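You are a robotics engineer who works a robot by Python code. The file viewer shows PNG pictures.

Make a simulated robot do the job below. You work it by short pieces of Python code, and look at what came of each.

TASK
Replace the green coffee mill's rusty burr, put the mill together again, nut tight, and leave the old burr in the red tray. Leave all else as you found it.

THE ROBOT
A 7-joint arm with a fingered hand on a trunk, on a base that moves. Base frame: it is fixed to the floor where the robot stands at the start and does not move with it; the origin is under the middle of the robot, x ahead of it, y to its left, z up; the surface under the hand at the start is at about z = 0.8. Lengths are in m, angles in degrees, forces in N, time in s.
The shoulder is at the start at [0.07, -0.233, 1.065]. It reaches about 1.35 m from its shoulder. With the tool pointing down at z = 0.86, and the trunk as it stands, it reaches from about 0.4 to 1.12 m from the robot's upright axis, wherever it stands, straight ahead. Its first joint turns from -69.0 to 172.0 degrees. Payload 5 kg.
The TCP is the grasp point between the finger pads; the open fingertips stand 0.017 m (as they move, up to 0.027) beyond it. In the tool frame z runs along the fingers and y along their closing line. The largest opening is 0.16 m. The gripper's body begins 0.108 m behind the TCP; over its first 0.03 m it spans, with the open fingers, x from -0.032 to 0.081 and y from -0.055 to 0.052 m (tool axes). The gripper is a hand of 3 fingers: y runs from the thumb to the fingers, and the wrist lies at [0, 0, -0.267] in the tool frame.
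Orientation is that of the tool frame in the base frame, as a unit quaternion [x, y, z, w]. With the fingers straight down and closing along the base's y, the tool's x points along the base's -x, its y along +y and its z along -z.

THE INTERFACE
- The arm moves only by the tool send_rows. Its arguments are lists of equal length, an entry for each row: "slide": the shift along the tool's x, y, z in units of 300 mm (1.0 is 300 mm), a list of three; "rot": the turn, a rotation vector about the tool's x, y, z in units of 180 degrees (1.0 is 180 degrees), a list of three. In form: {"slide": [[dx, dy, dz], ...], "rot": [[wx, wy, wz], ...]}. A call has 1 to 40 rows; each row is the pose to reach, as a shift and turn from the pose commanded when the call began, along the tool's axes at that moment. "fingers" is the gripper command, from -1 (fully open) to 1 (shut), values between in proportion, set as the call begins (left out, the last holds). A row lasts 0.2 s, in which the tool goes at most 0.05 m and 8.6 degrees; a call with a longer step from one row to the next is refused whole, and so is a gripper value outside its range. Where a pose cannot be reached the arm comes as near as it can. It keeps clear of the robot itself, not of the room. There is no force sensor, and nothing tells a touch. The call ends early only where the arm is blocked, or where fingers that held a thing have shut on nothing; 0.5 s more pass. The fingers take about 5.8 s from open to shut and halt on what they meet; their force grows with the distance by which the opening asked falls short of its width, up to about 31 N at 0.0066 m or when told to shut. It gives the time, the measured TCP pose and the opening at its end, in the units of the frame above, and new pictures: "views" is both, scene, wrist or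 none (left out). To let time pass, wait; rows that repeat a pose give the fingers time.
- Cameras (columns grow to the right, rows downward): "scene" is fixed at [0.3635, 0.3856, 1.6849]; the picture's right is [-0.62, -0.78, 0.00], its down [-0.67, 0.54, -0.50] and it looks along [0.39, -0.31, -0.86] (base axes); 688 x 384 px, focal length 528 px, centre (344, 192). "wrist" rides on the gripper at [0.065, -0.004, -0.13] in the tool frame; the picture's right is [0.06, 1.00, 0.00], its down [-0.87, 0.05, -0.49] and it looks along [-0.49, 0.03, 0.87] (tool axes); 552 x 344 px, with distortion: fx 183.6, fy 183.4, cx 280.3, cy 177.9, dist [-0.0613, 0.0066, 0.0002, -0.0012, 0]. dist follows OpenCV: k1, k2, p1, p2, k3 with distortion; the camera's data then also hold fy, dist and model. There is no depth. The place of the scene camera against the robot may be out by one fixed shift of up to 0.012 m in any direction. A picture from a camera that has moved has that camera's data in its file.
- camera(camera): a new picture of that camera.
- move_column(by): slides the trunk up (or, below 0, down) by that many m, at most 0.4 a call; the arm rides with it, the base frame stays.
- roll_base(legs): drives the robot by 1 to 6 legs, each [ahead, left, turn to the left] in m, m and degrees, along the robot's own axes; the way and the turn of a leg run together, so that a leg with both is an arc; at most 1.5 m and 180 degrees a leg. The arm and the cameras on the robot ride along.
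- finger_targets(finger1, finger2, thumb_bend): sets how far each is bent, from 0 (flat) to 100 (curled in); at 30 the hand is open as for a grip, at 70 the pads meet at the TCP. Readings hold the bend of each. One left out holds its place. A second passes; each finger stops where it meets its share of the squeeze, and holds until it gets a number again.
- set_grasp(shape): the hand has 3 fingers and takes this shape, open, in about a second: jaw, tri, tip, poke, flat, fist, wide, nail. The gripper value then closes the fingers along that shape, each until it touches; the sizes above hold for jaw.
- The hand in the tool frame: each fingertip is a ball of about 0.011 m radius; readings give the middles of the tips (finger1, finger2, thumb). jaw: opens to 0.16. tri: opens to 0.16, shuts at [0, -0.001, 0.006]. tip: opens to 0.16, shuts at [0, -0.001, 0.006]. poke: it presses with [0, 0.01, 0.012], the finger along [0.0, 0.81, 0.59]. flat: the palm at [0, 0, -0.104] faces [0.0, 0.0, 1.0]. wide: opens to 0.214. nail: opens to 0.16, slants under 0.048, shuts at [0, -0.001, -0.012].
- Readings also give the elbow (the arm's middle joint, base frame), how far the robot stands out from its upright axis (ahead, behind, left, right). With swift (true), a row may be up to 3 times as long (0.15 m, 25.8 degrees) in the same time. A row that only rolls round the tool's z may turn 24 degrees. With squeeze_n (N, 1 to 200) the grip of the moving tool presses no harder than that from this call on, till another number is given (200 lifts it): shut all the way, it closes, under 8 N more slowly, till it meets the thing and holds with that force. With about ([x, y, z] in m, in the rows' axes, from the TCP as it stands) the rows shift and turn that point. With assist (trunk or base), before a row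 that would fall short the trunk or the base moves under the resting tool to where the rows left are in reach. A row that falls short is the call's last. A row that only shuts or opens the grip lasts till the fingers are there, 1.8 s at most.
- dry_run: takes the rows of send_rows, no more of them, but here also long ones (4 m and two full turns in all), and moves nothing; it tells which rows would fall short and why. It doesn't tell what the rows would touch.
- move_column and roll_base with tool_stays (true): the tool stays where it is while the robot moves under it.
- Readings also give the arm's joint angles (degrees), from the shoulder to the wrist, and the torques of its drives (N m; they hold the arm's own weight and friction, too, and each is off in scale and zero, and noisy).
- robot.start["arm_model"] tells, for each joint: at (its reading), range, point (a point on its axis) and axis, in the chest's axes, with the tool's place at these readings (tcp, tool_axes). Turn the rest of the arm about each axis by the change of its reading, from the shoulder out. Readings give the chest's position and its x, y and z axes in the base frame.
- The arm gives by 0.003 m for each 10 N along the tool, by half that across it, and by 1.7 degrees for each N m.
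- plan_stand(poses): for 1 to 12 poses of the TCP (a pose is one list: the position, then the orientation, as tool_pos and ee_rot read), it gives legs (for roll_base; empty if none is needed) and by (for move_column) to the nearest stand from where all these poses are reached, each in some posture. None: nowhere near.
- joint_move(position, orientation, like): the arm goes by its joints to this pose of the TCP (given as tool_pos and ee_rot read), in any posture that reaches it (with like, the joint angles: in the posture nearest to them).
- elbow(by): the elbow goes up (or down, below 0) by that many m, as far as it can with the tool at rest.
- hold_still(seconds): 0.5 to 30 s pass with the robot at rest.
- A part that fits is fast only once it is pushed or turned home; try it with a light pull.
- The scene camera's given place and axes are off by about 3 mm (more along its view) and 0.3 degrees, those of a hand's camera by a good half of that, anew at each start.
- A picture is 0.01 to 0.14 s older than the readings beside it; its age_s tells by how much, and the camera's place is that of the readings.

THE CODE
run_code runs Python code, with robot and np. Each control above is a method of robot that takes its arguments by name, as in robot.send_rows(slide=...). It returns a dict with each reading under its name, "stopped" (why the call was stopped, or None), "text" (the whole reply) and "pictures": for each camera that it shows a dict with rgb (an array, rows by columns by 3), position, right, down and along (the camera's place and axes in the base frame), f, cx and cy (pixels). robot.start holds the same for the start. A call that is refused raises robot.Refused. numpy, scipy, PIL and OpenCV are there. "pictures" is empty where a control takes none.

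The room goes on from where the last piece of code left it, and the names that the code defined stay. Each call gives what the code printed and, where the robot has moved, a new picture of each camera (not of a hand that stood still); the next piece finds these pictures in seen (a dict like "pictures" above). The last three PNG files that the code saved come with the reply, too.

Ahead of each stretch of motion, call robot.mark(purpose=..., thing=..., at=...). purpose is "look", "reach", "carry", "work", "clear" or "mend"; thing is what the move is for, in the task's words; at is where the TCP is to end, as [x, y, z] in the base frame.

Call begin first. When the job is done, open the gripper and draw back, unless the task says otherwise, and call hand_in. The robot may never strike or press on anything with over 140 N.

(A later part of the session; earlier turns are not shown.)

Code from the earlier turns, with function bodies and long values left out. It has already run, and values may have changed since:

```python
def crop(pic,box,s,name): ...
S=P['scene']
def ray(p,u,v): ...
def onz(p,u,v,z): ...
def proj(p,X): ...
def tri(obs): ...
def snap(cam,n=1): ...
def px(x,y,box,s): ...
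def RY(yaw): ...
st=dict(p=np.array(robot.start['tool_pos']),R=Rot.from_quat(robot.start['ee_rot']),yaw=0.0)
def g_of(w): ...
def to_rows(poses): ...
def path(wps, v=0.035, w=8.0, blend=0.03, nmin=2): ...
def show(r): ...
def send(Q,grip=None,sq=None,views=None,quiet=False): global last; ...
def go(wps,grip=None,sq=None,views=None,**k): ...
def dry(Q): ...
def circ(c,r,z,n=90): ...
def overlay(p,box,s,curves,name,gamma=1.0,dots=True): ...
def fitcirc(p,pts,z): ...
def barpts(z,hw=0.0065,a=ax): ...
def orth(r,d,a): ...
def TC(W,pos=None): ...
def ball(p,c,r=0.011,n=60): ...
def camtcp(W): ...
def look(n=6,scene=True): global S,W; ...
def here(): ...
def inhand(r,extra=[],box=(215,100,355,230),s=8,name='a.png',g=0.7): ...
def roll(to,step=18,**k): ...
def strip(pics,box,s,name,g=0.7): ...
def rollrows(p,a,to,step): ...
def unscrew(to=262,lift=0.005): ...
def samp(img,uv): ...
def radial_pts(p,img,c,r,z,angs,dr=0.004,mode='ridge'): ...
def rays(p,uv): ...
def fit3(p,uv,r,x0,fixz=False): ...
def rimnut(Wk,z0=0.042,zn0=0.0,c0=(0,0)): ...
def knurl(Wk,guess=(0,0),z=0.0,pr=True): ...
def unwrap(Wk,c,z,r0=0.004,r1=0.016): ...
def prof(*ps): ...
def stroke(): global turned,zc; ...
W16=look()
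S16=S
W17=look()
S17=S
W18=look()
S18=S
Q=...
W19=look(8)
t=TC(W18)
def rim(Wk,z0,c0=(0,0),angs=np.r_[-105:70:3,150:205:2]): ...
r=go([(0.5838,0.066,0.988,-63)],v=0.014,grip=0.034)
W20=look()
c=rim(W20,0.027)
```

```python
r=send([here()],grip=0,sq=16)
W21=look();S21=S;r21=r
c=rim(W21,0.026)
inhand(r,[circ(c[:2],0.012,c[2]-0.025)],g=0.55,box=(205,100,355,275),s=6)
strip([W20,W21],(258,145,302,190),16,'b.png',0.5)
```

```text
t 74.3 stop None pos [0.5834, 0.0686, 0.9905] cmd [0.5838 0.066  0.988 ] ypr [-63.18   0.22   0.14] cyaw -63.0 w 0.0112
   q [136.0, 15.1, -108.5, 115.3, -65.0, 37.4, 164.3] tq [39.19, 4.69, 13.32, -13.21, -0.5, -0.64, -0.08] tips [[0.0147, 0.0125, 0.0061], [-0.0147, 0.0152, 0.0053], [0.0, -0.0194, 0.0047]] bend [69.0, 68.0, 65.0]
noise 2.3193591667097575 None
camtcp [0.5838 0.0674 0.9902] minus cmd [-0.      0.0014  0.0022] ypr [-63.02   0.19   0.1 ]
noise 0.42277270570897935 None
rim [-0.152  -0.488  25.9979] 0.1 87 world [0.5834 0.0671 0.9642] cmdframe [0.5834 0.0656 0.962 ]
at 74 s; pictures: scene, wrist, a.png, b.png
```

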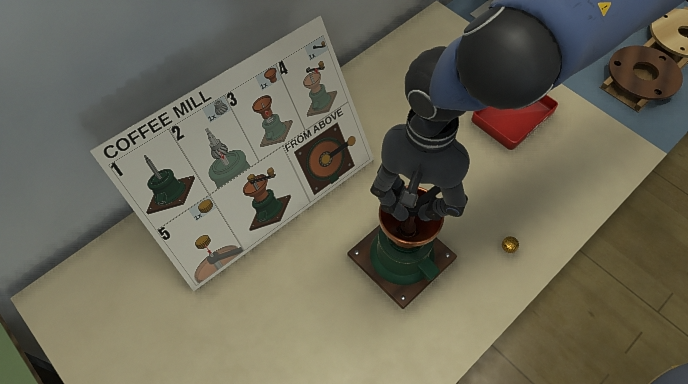

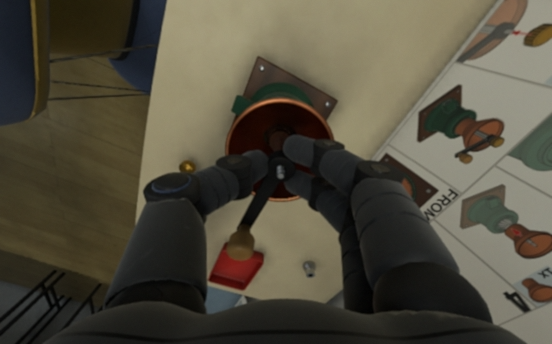

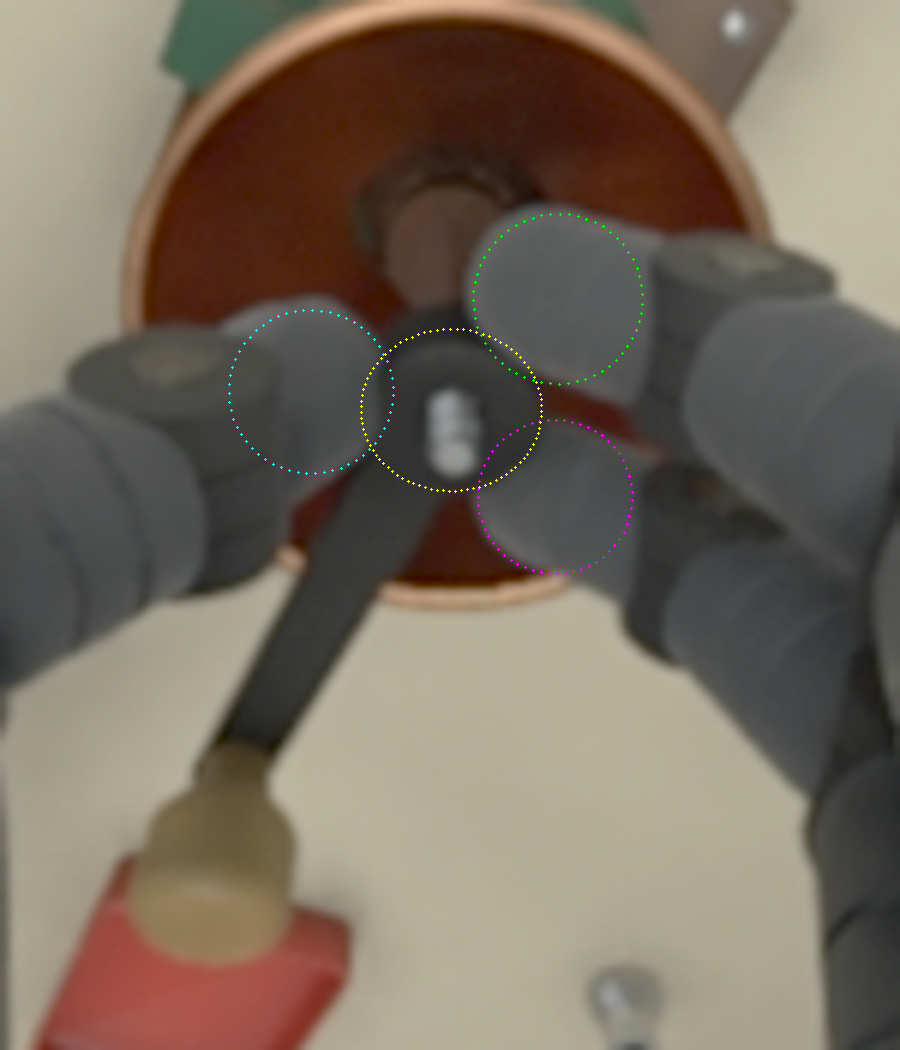

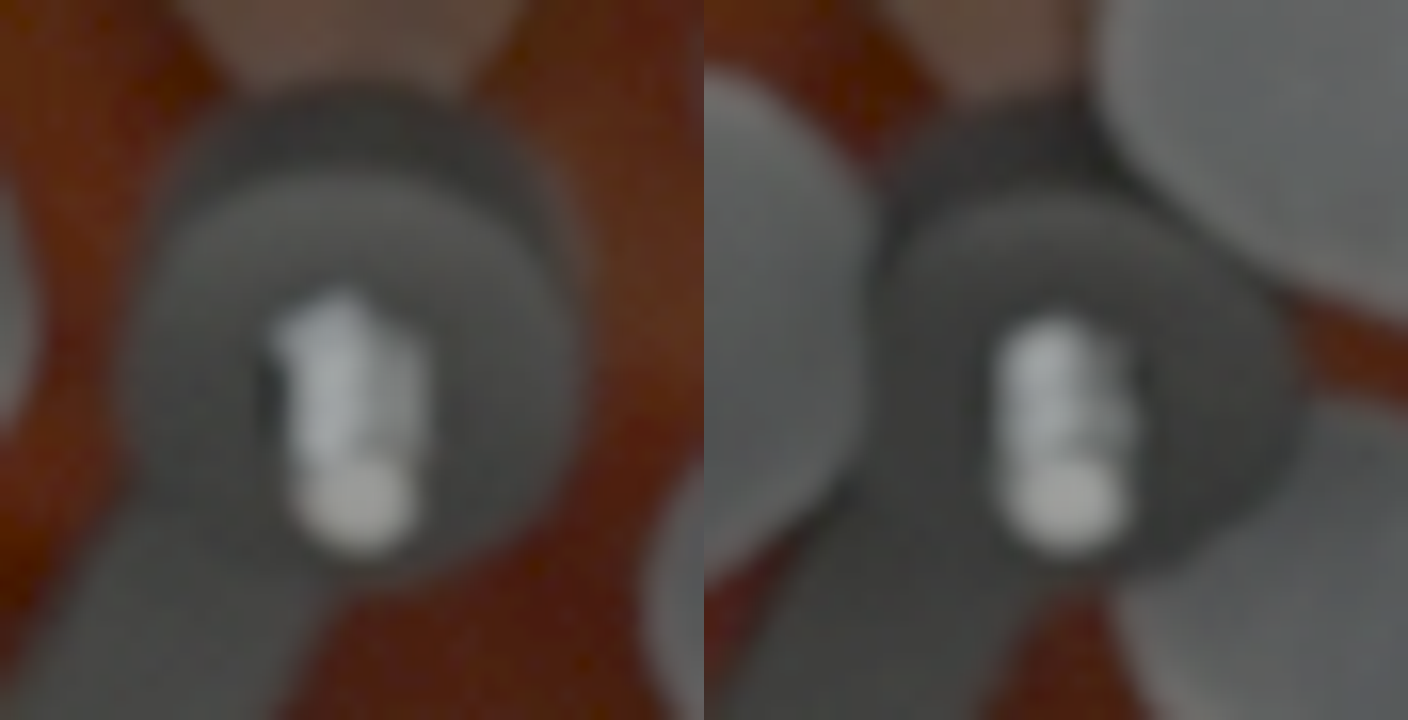

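```python
robot.mark(purpose='carry',thing='crank',at=[0.63,-0.11,0.817])
r=go([(0.5838,0.066,1.005,-63)],v=0.006)
W22=look();S22=S;r22=r
c=rim(W22,0.041)
strip([W21,W22],(215,115,335,275),6,'a.png',0.55)
strip([W21,W22],(258,145,302,190),16,'b.png',0.5)
```

```text
t 75.8 stop None pos [0.5844, 0.068, 1.0054] cmd [0.5838 0.066  1.005 ] ypr [-63.18   0.38   0.17] cyaw -63.0 w 0.0114
   q [137.4, 15.2, -108.6, 114.5, -65.2, 39.0, 163.6] tq [37.67, 3.33, 13.78, -12.48, 0.04, -0.24, 0.05] tips [[0.0147, 0.0125, 0.0061], [-0.0147, 0.0152, 0.0053], [0.0, -0.0194, 0.0047]] bend [70.0, 68.0, 66.0]
noise 3.811866388130926 None
camtcp [0.584  0.0665 1.006 ] minus cmd [0.0002 0.0005 0.001 ] ypr [-63.04   0.16   0.11]
noise 0.4224181655765504 None
rim [ 0.6821 -0.6918 42.0813] 0.1 87 world [0.5831 0.067  0.9639] cmdframe [0.5829 0.0663 0.9629]
at 76 s; pictures: scene, wrist, a.png, b.png
```

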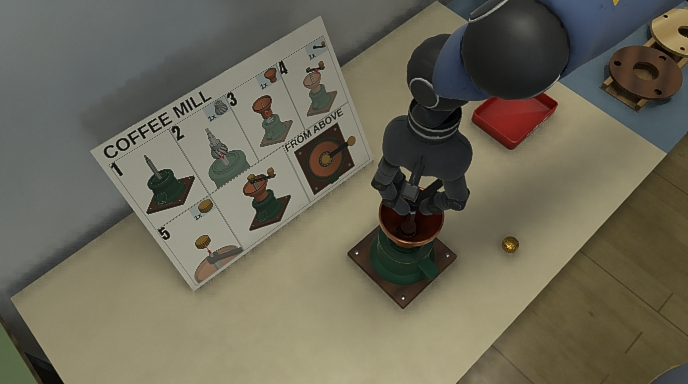

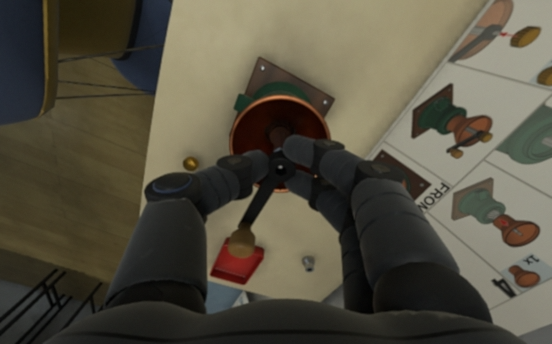

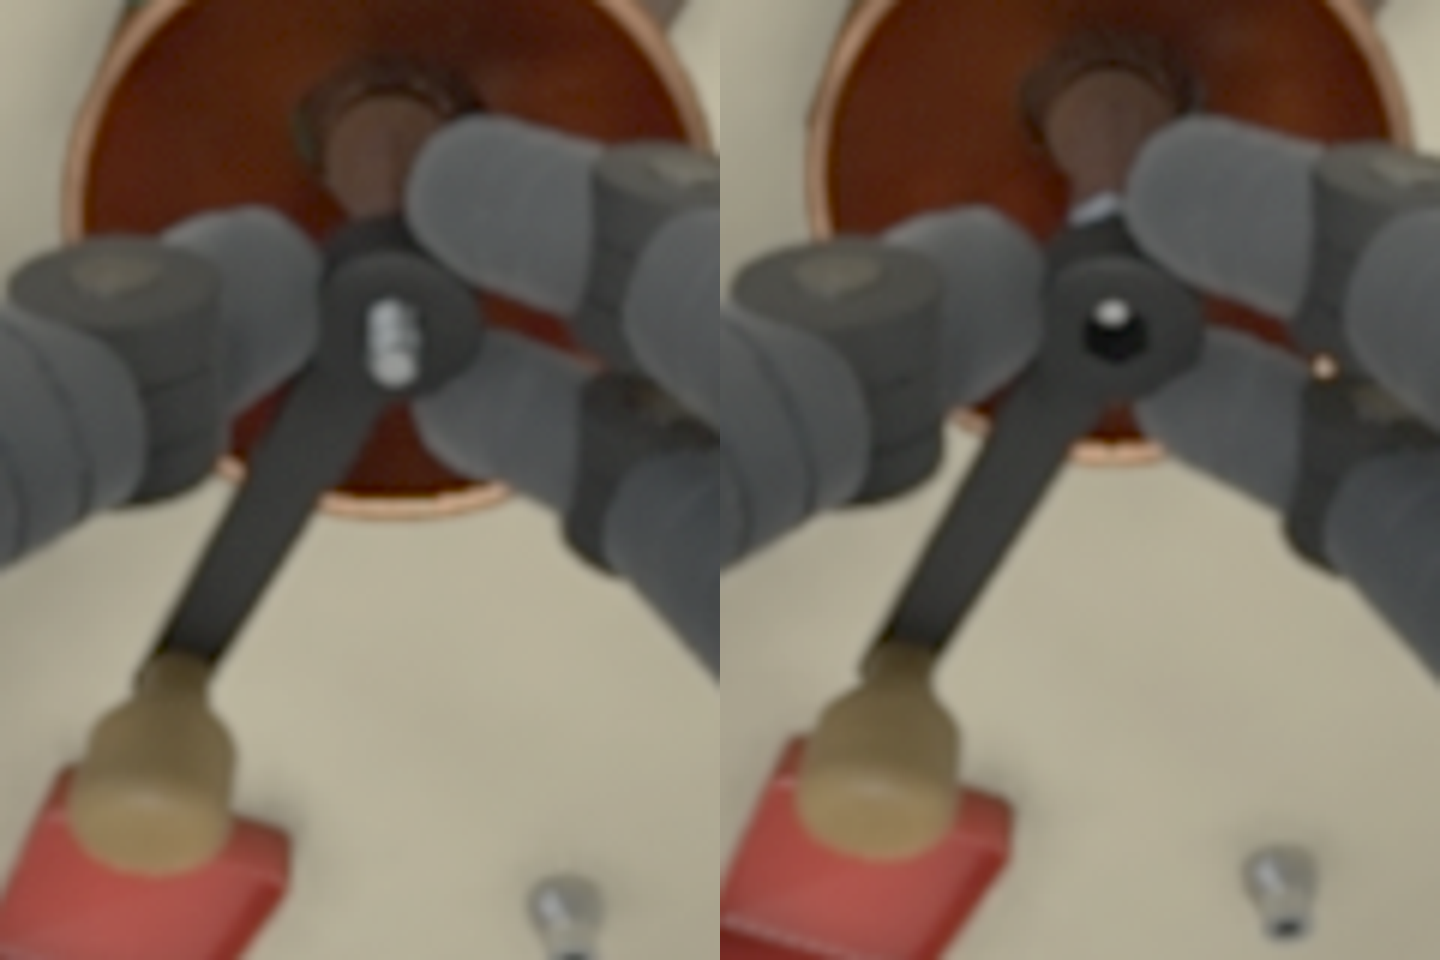

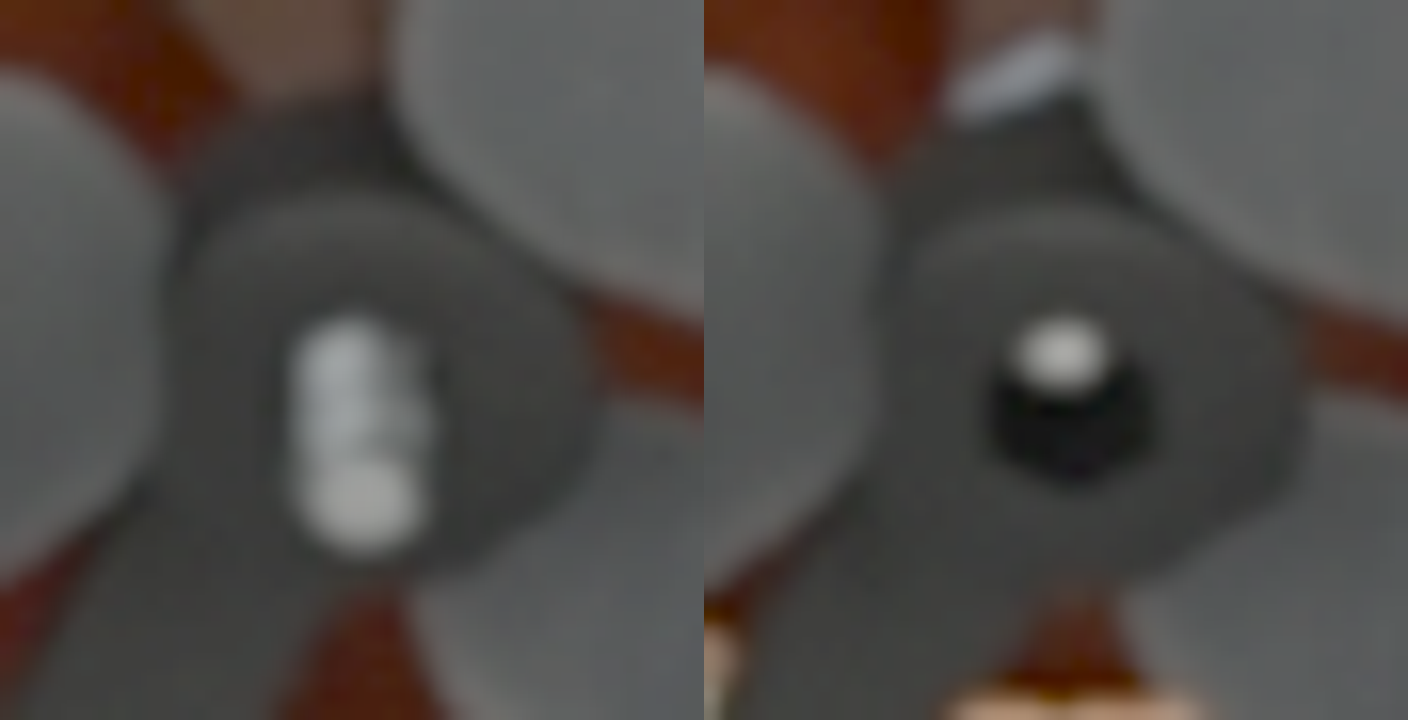

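```python
Q=path([(0.5838,0.066,1.04,-63),(0.625,-0.09,1.035,-63),(0.63,-0.11,0.96,-63),(0.63,-0.11,0.84,-63)],v=0.028,blend=0.02)
print(len(Q),np.array(Q)[:4])
r=send(Q,sq=22)
W23=look();S23=S;r23=r
strip([W22,W23],(215,115,335,275),6,'a.png',0.55)
overlay(S23,(375,175,450,255),13,[],'b.png',0.55);
```

```text
16 [[  0.5838   0.066    1.0159 -63.    ]
 [  0.585    0.0614   1.0341 -63.    ]
 [  0.5905   0.0407   1.0392 -63.    ]
 [  0.5974   0.0144   1.0383 -63.    ]]
t 79.4 stop None pos [0.6307, -0.1096, 0.841] cmd [ 0.63 -0.11  0.84] ypr [-63.18   0.32   0.08] cyaw -63.0 w 0.0119
   q [128.9, 29.2, -122.4, 122.6, -62.5, 22.0, 152.2] tq [41.67, -5.69, 15.5, -7.66, 0.18, -0.32, 0.07] tips [[0.0143, 0.0112, 0.0061], [-0.0147, 0.0152, 0.0053], [-0.0004, -0.0196, 0.0034]] bend [70.0, 68.0, 66.0]
noise 4.618070194213466 None
camtcp [ 0.6304 -0.1098  0.84  ] minus cmd [0.0004 0.0002 0.    ] ypr [-63.13   0.15  -0.06]
noise 0.4235694747254522 None
at 79 s; pictures: scene, wrist, a.png, b.png
```

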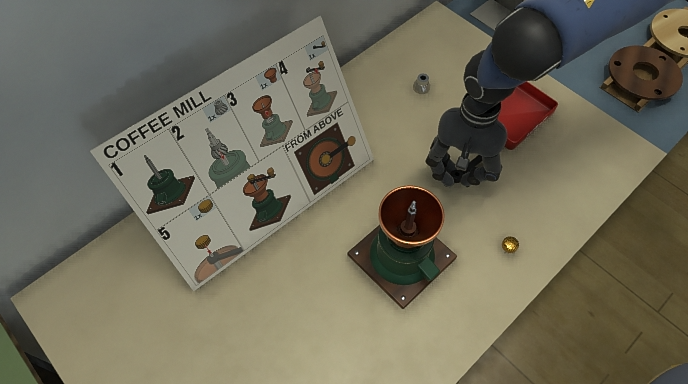

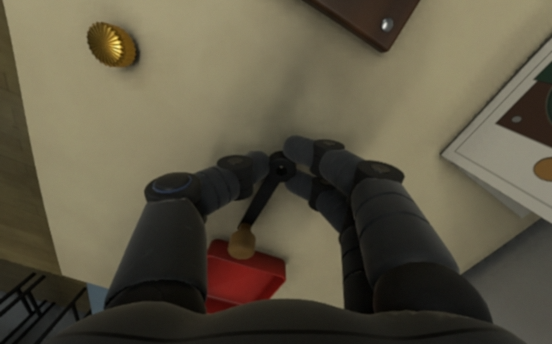

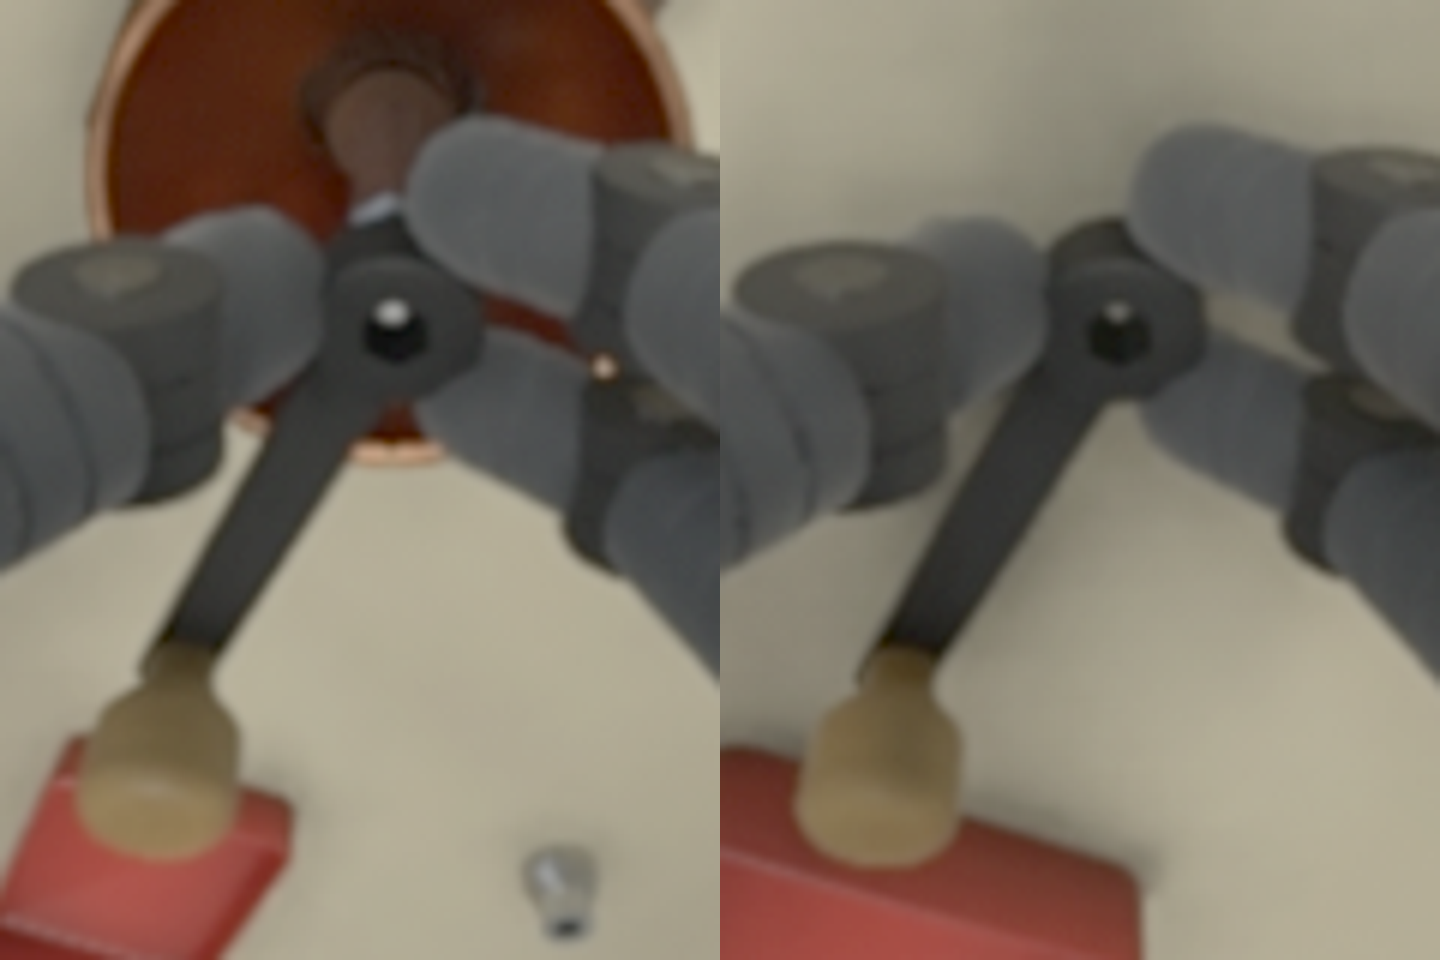

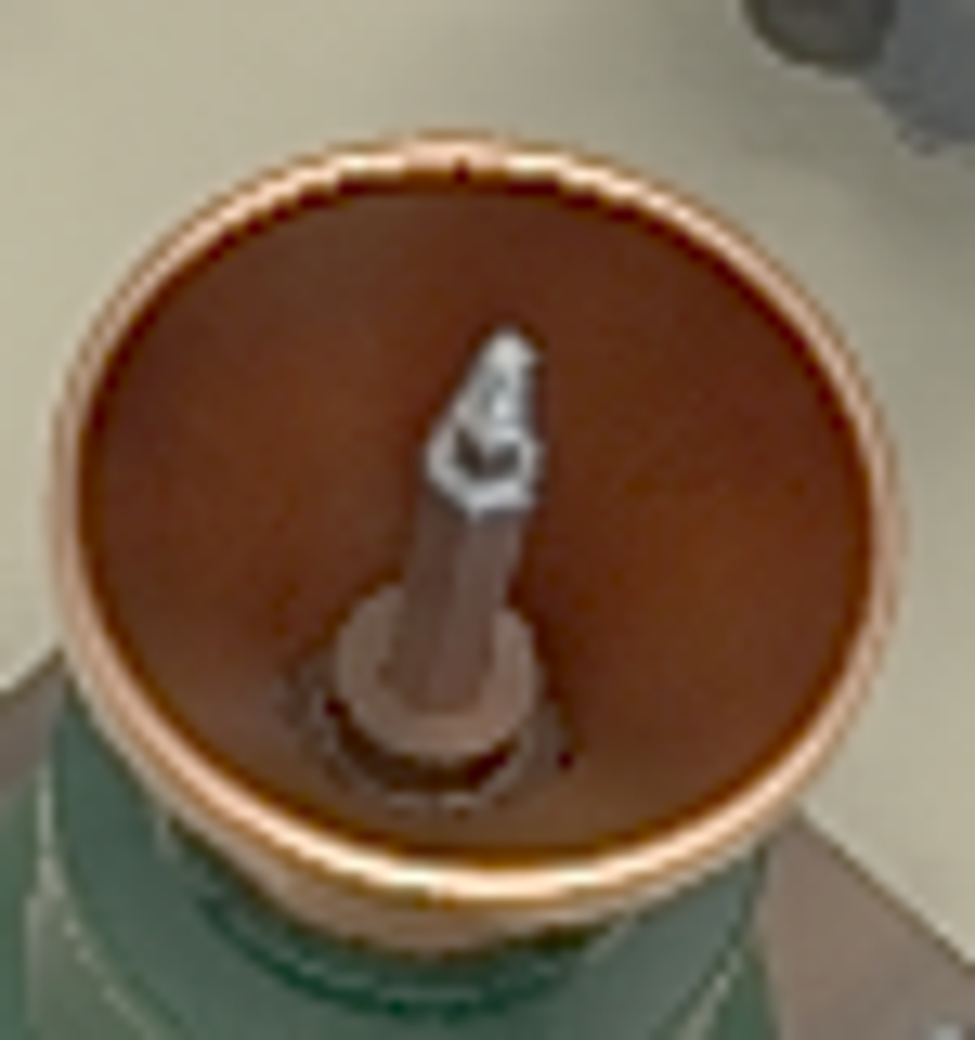

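```python
r=go([(0.63,-0.11,0.8145,-63)],v=0.009)
W24=look();S24=S;r24=r
robot.mark(purpose='clear',thing='crank',at=[0.63,-0.11,0.8145])
r=send([here()],grip=0.036)
W25=look();S25=S;r25=r
strip([W23,W24,W25],(220,125,320,275),5.5,'a.png',0.55)
overlay(W23,(70,5,160,85),12,[],'b.png',0.7);
```

```text
t 80.7 stop None pos [0.6296, -0.1089, 0.8186] cmd [ 0.63   -0.11    0.8145] ypr [-63.18   0.16   0.04] cyaw -63.0 w 0.0121
   q [127.3, 28.7, -123.4, 123.0, -61.4, 19.6, 152.8] tq [37.78, -5.89, 13.7, -5.6, 0.27, 0.11, 0.03] tips [[0.0143, 0.0112, 0.0061], [-0.0147, 0.0152, 0.0053], [-0.0004, -0.0196, 0.0034]] bend [70.0, 68.0, 66.0]
noise 4.568392502089499 None
camtcp [ 0.6306 -0.1099  0.818 ] minus cmd [0.0006 0.0001 0.0035] ypr [-63.12  -0.03   0.  ]
noise 0.4232155654473514 None
t 82.6 stop None pos [0.6283, -0.1082, 0.8165] cmd [ 0.63   -0.11    0.8145] ypr [-63.18   0.22   0.14] cyaw -63.0 w 0.032
   q [127.2, 28.7, -123.4, 123.0, -61.3, 19.5, 152.8] tq [40.44, -5.19, 13.83, -7.02, 0.35, -0.24, -0.02] tips [[0.0154, 0.0232, 0.0047], [-0.0154, 0.0237, 0.005], [0.0003, -0.0249, 0.0037]] bend [64.0, 64.0, 62.0]
noise 2.6597883114465497 None
camtcp [ 0.6301 -0.1081  0.8184] minus cmd [0.0001 0.0019 0.0039] ypr [-63.04   0.05   0.11]
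noise 0.4229644854247416 None
at 83 s; pictures: scene, wrist, a.png, b.png
```

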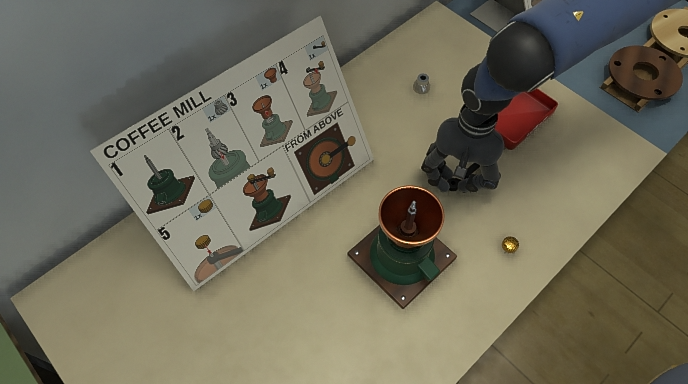

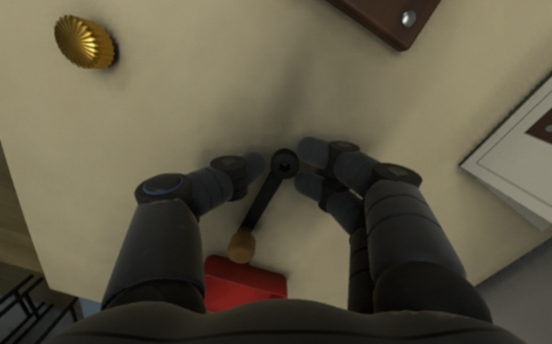

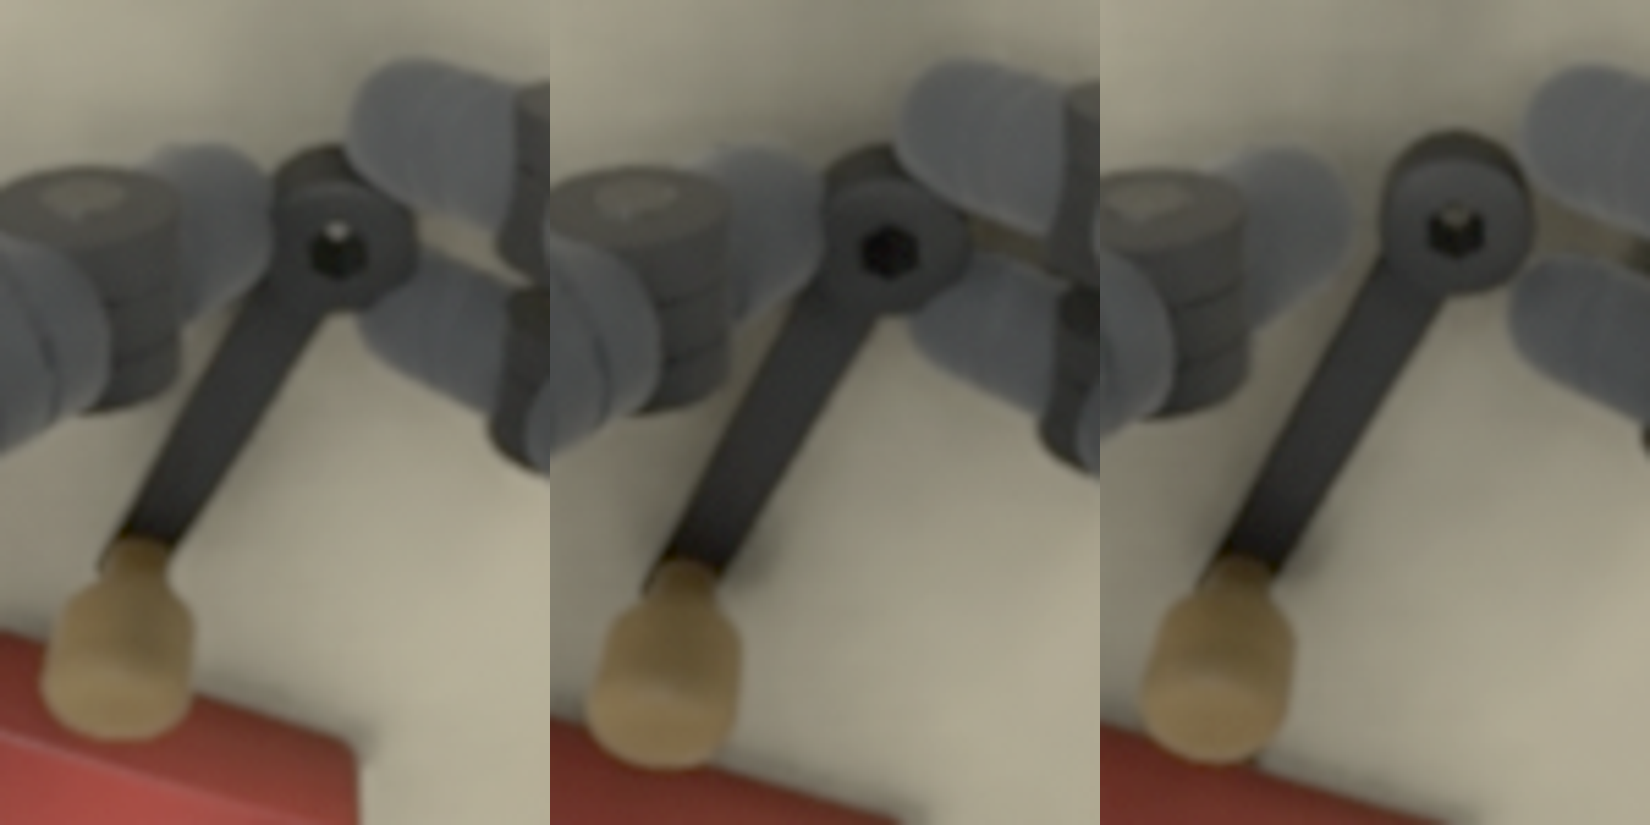

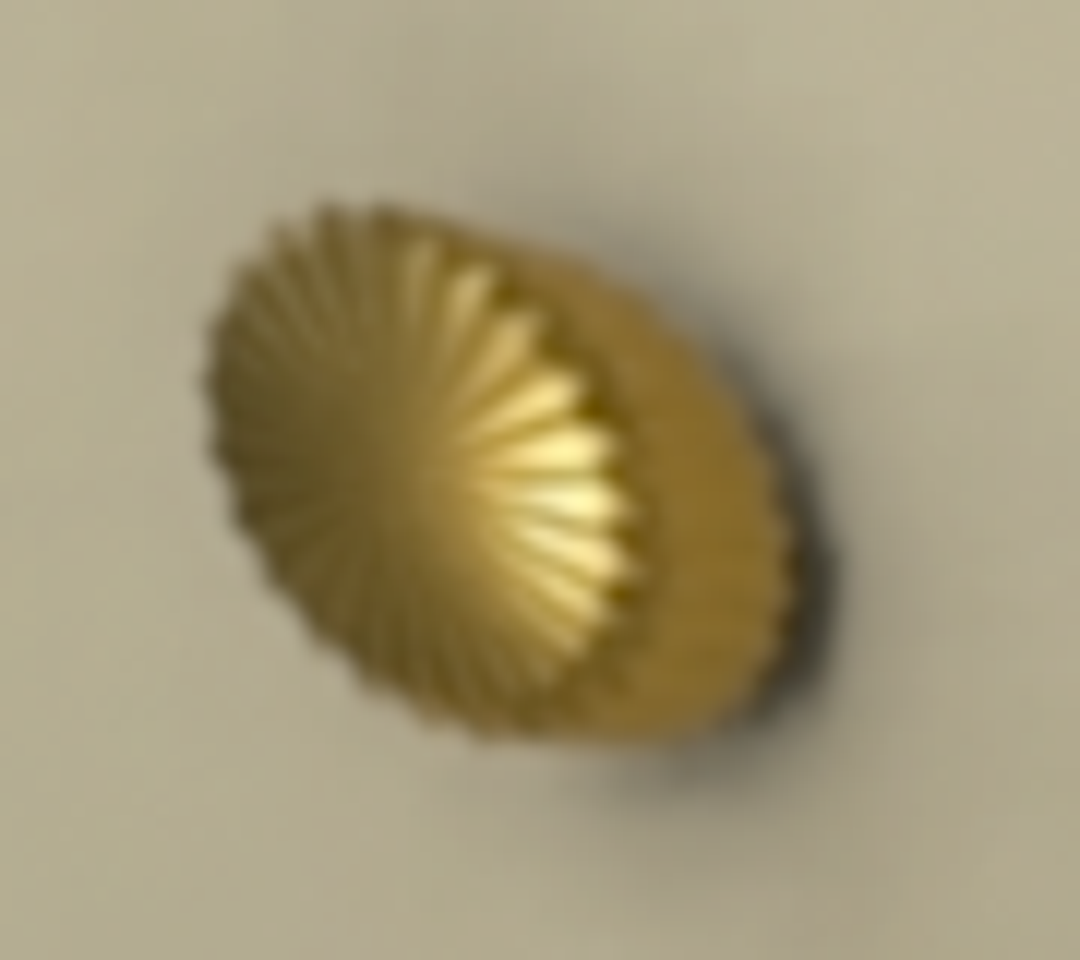

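```python
robot.mark(purpose='reach',thing='hopper',at=[0.5832,0.066,0.964])
Q=path([(0.63,-0.11,0.87,-63),(0.625,-0.10,1.01,-55),(0.60,-0.01,1.055,-50),(0.5832,0.066,1.045,-45),(0.5832,0.066,1.0,-45)],v=0.028,blend=0.025)
print(len(Q))
r=send(Q,grip=0.122)
W26=look(8);S26=S;r26=r
c=rim(W26,0.037,angs=np.r_[0:360:3])
inhand(r,[circ(c[:2],0.047,c[2])],box=(170,85,390,225),s=6)
overlay(W26,(255,120,305,185),16,[],'b.png',0.6);
overlay(S26,(430,115,540,215),10,[],'c.png',0.6);
```

```text
17
t 86.7 stop None pos [0.5846, 0.0662, 0.9986] cmd [0.5832 0.066  1.    ] ypr [-45.03  -0.11   0.04] cyaw -45.0 w 0.1214
   q [138.1, 14.9, -110.0, 115.0, -63.6, 38.8, 146.1] tq [36.87, 3.73, 13.52, -13.04, 0.17, -0.28, -0.08] tips [[0.0149, 0.0723, 0.0059], [-0.0151, 0.0711, 0.0076], [-0.0001, -0.0732, 0.0048]] bend [39.0, 40.0, 40.0]
noise 2.1673901106317754 None
camtcp [0.5858 0.063  1.0004] minus cmd [ 0.0026 -0.003   0.0004] ypr [-45.08  -0.22   0.07]
noise 0.42332659580910853 None
rim [ 2.2936  0.5962 36.1834] 0.1 120 world [0.5847 0.0649 0.9642] cmdframe [0.582  0.068  0.9638]
at 87 s; pictures: scene, wrist, a.png, b.png, c.png
```

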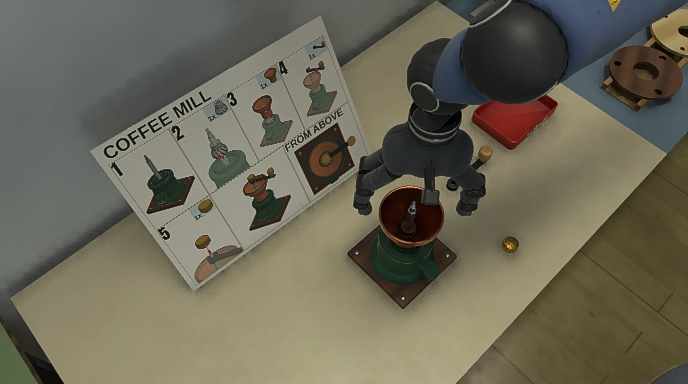

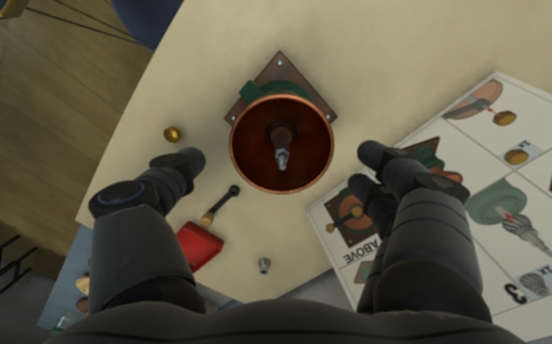

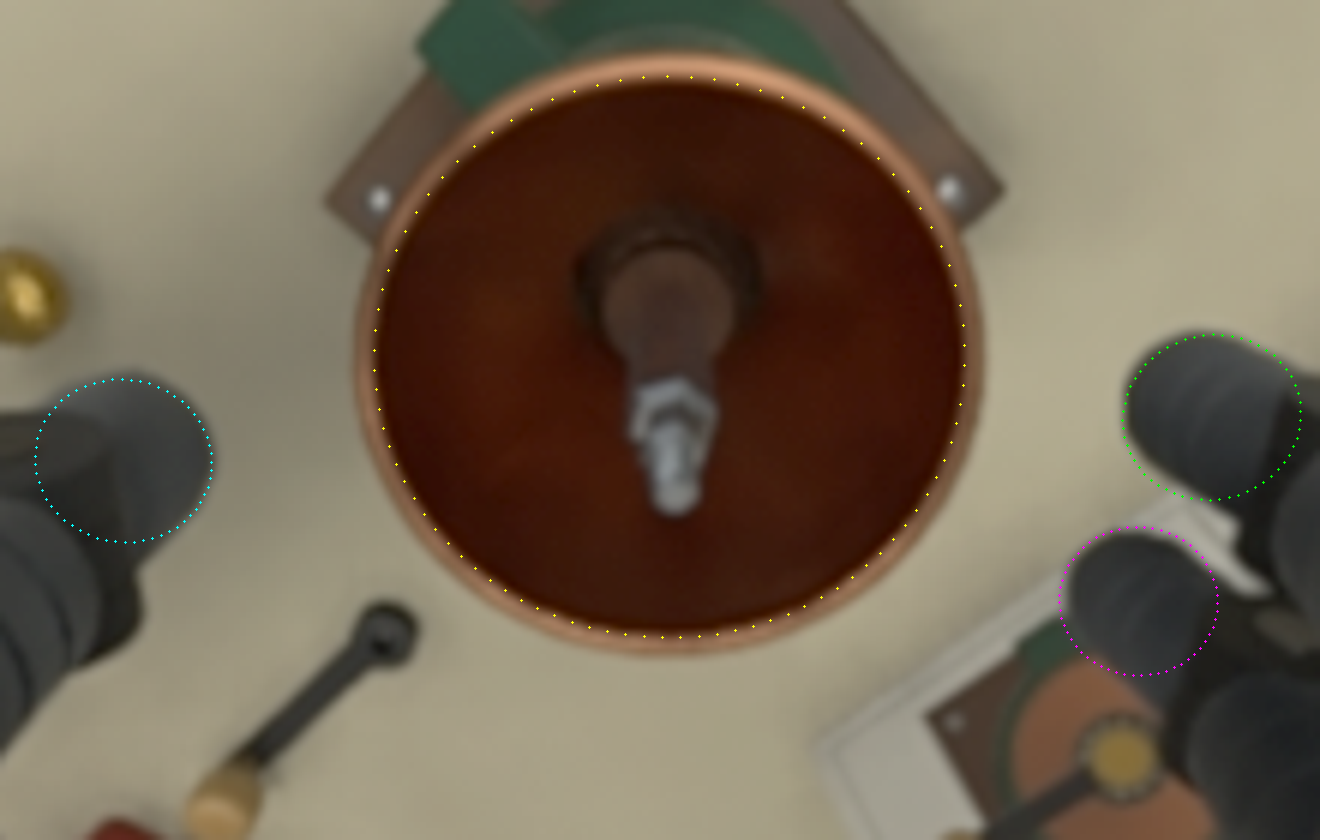

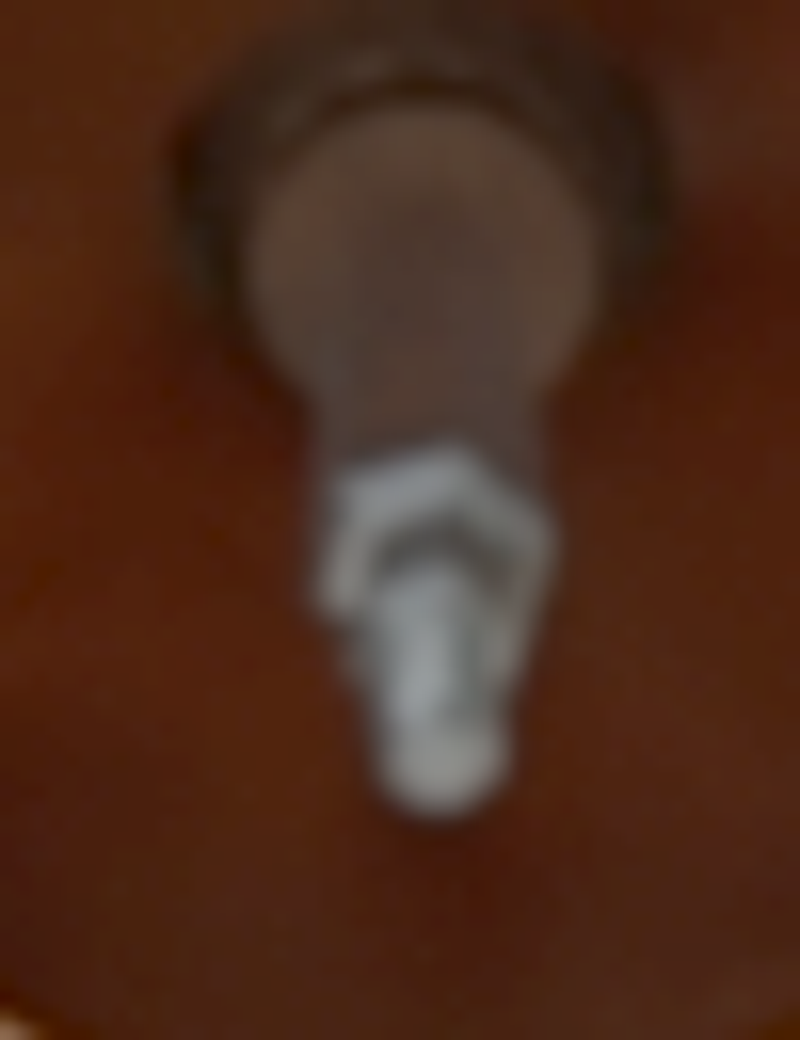

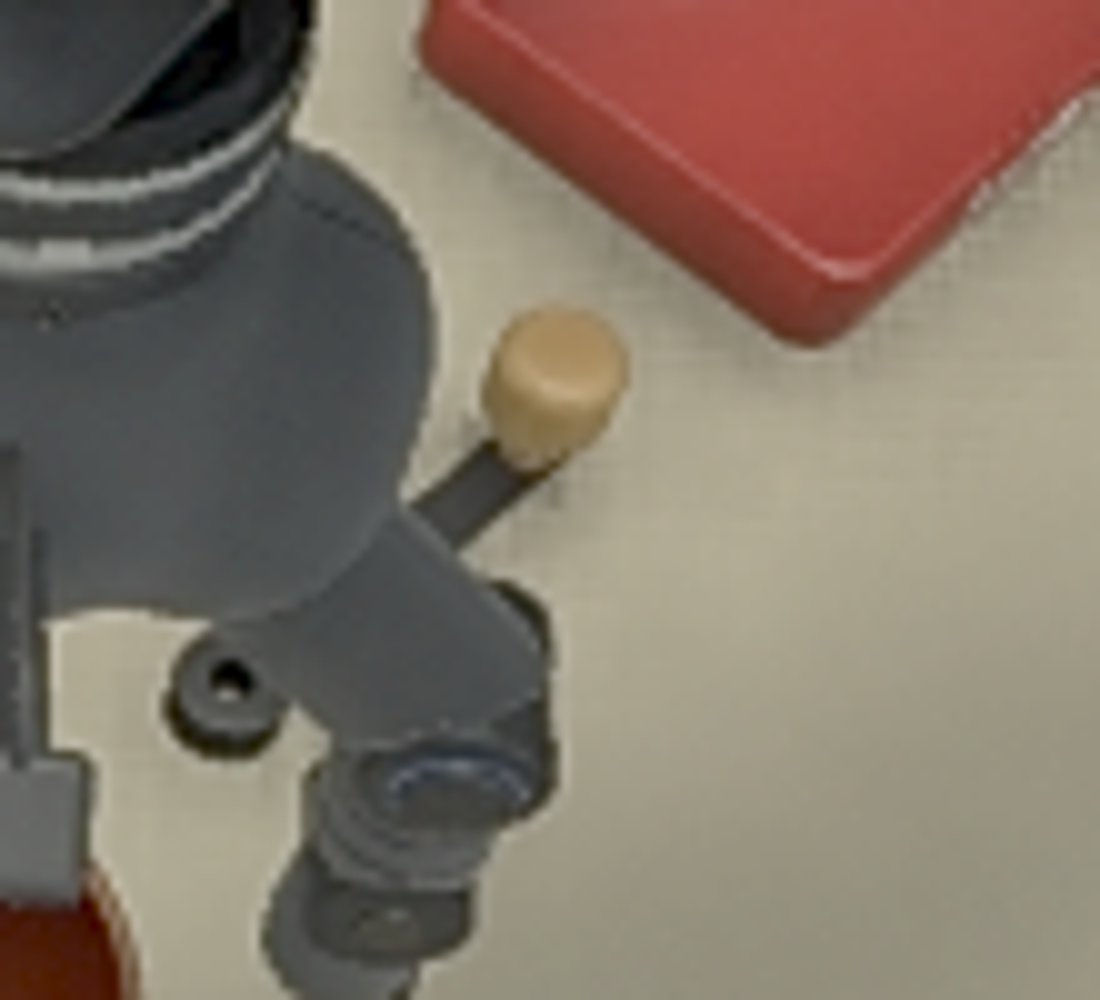

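```python
r=go([(0.5826,0.0668,0.9635,-45)],v=0.015,grip=0.116)
W27=look();S27=S;r27=r
RA=np.r_[-70:60:3,120:250:3]
c=rim(W27,0.001,angs=RA)
inhand(r,[circ(c[:2],0.047,c[2])],box=(170,85,390,245),s=6)
overlay(S27,(345,130,495,275),8,[],'b.png',0.6);
```

```text
t 87.9 stop None pos [0.5844, 0.0677, 0.9652] cmd [0.5826 0.0668 0.9635] ypr [-45.03  -0.26  -0.02] cyaw -45.0 w 0.1138
   q [135.7, 14.4, -110.7, 116.6, -62.3, 35.4, 147.9] tq [37.83, 3.83, 13.97, -11.64, 0.07, -0.29, 0.03] tips [[0.0154, 0.0678, 0.0061], [-0.0156, 0.068, 0.006], [-0.0004, -0.0697, 0.0046]] bend [41.0, 41.0, 42.0]
noise 5.449229780434067 None
camtcp [0.5847 0.067  0.9632] minus cmd [ 0.0021  0.0002 -0.0003] ypr [-45.05  -0.09  -0.02]
noise 0.42477125222060724 None
rim [ 0.4676 -0.0531 -0.7944] 0.1 88 world [0.5843 0.0673 0.964 ] cmdframe [0.5822 0.0671 0.9643]
at 88 s; pictures: scene, wrist, a.png, b.png
```

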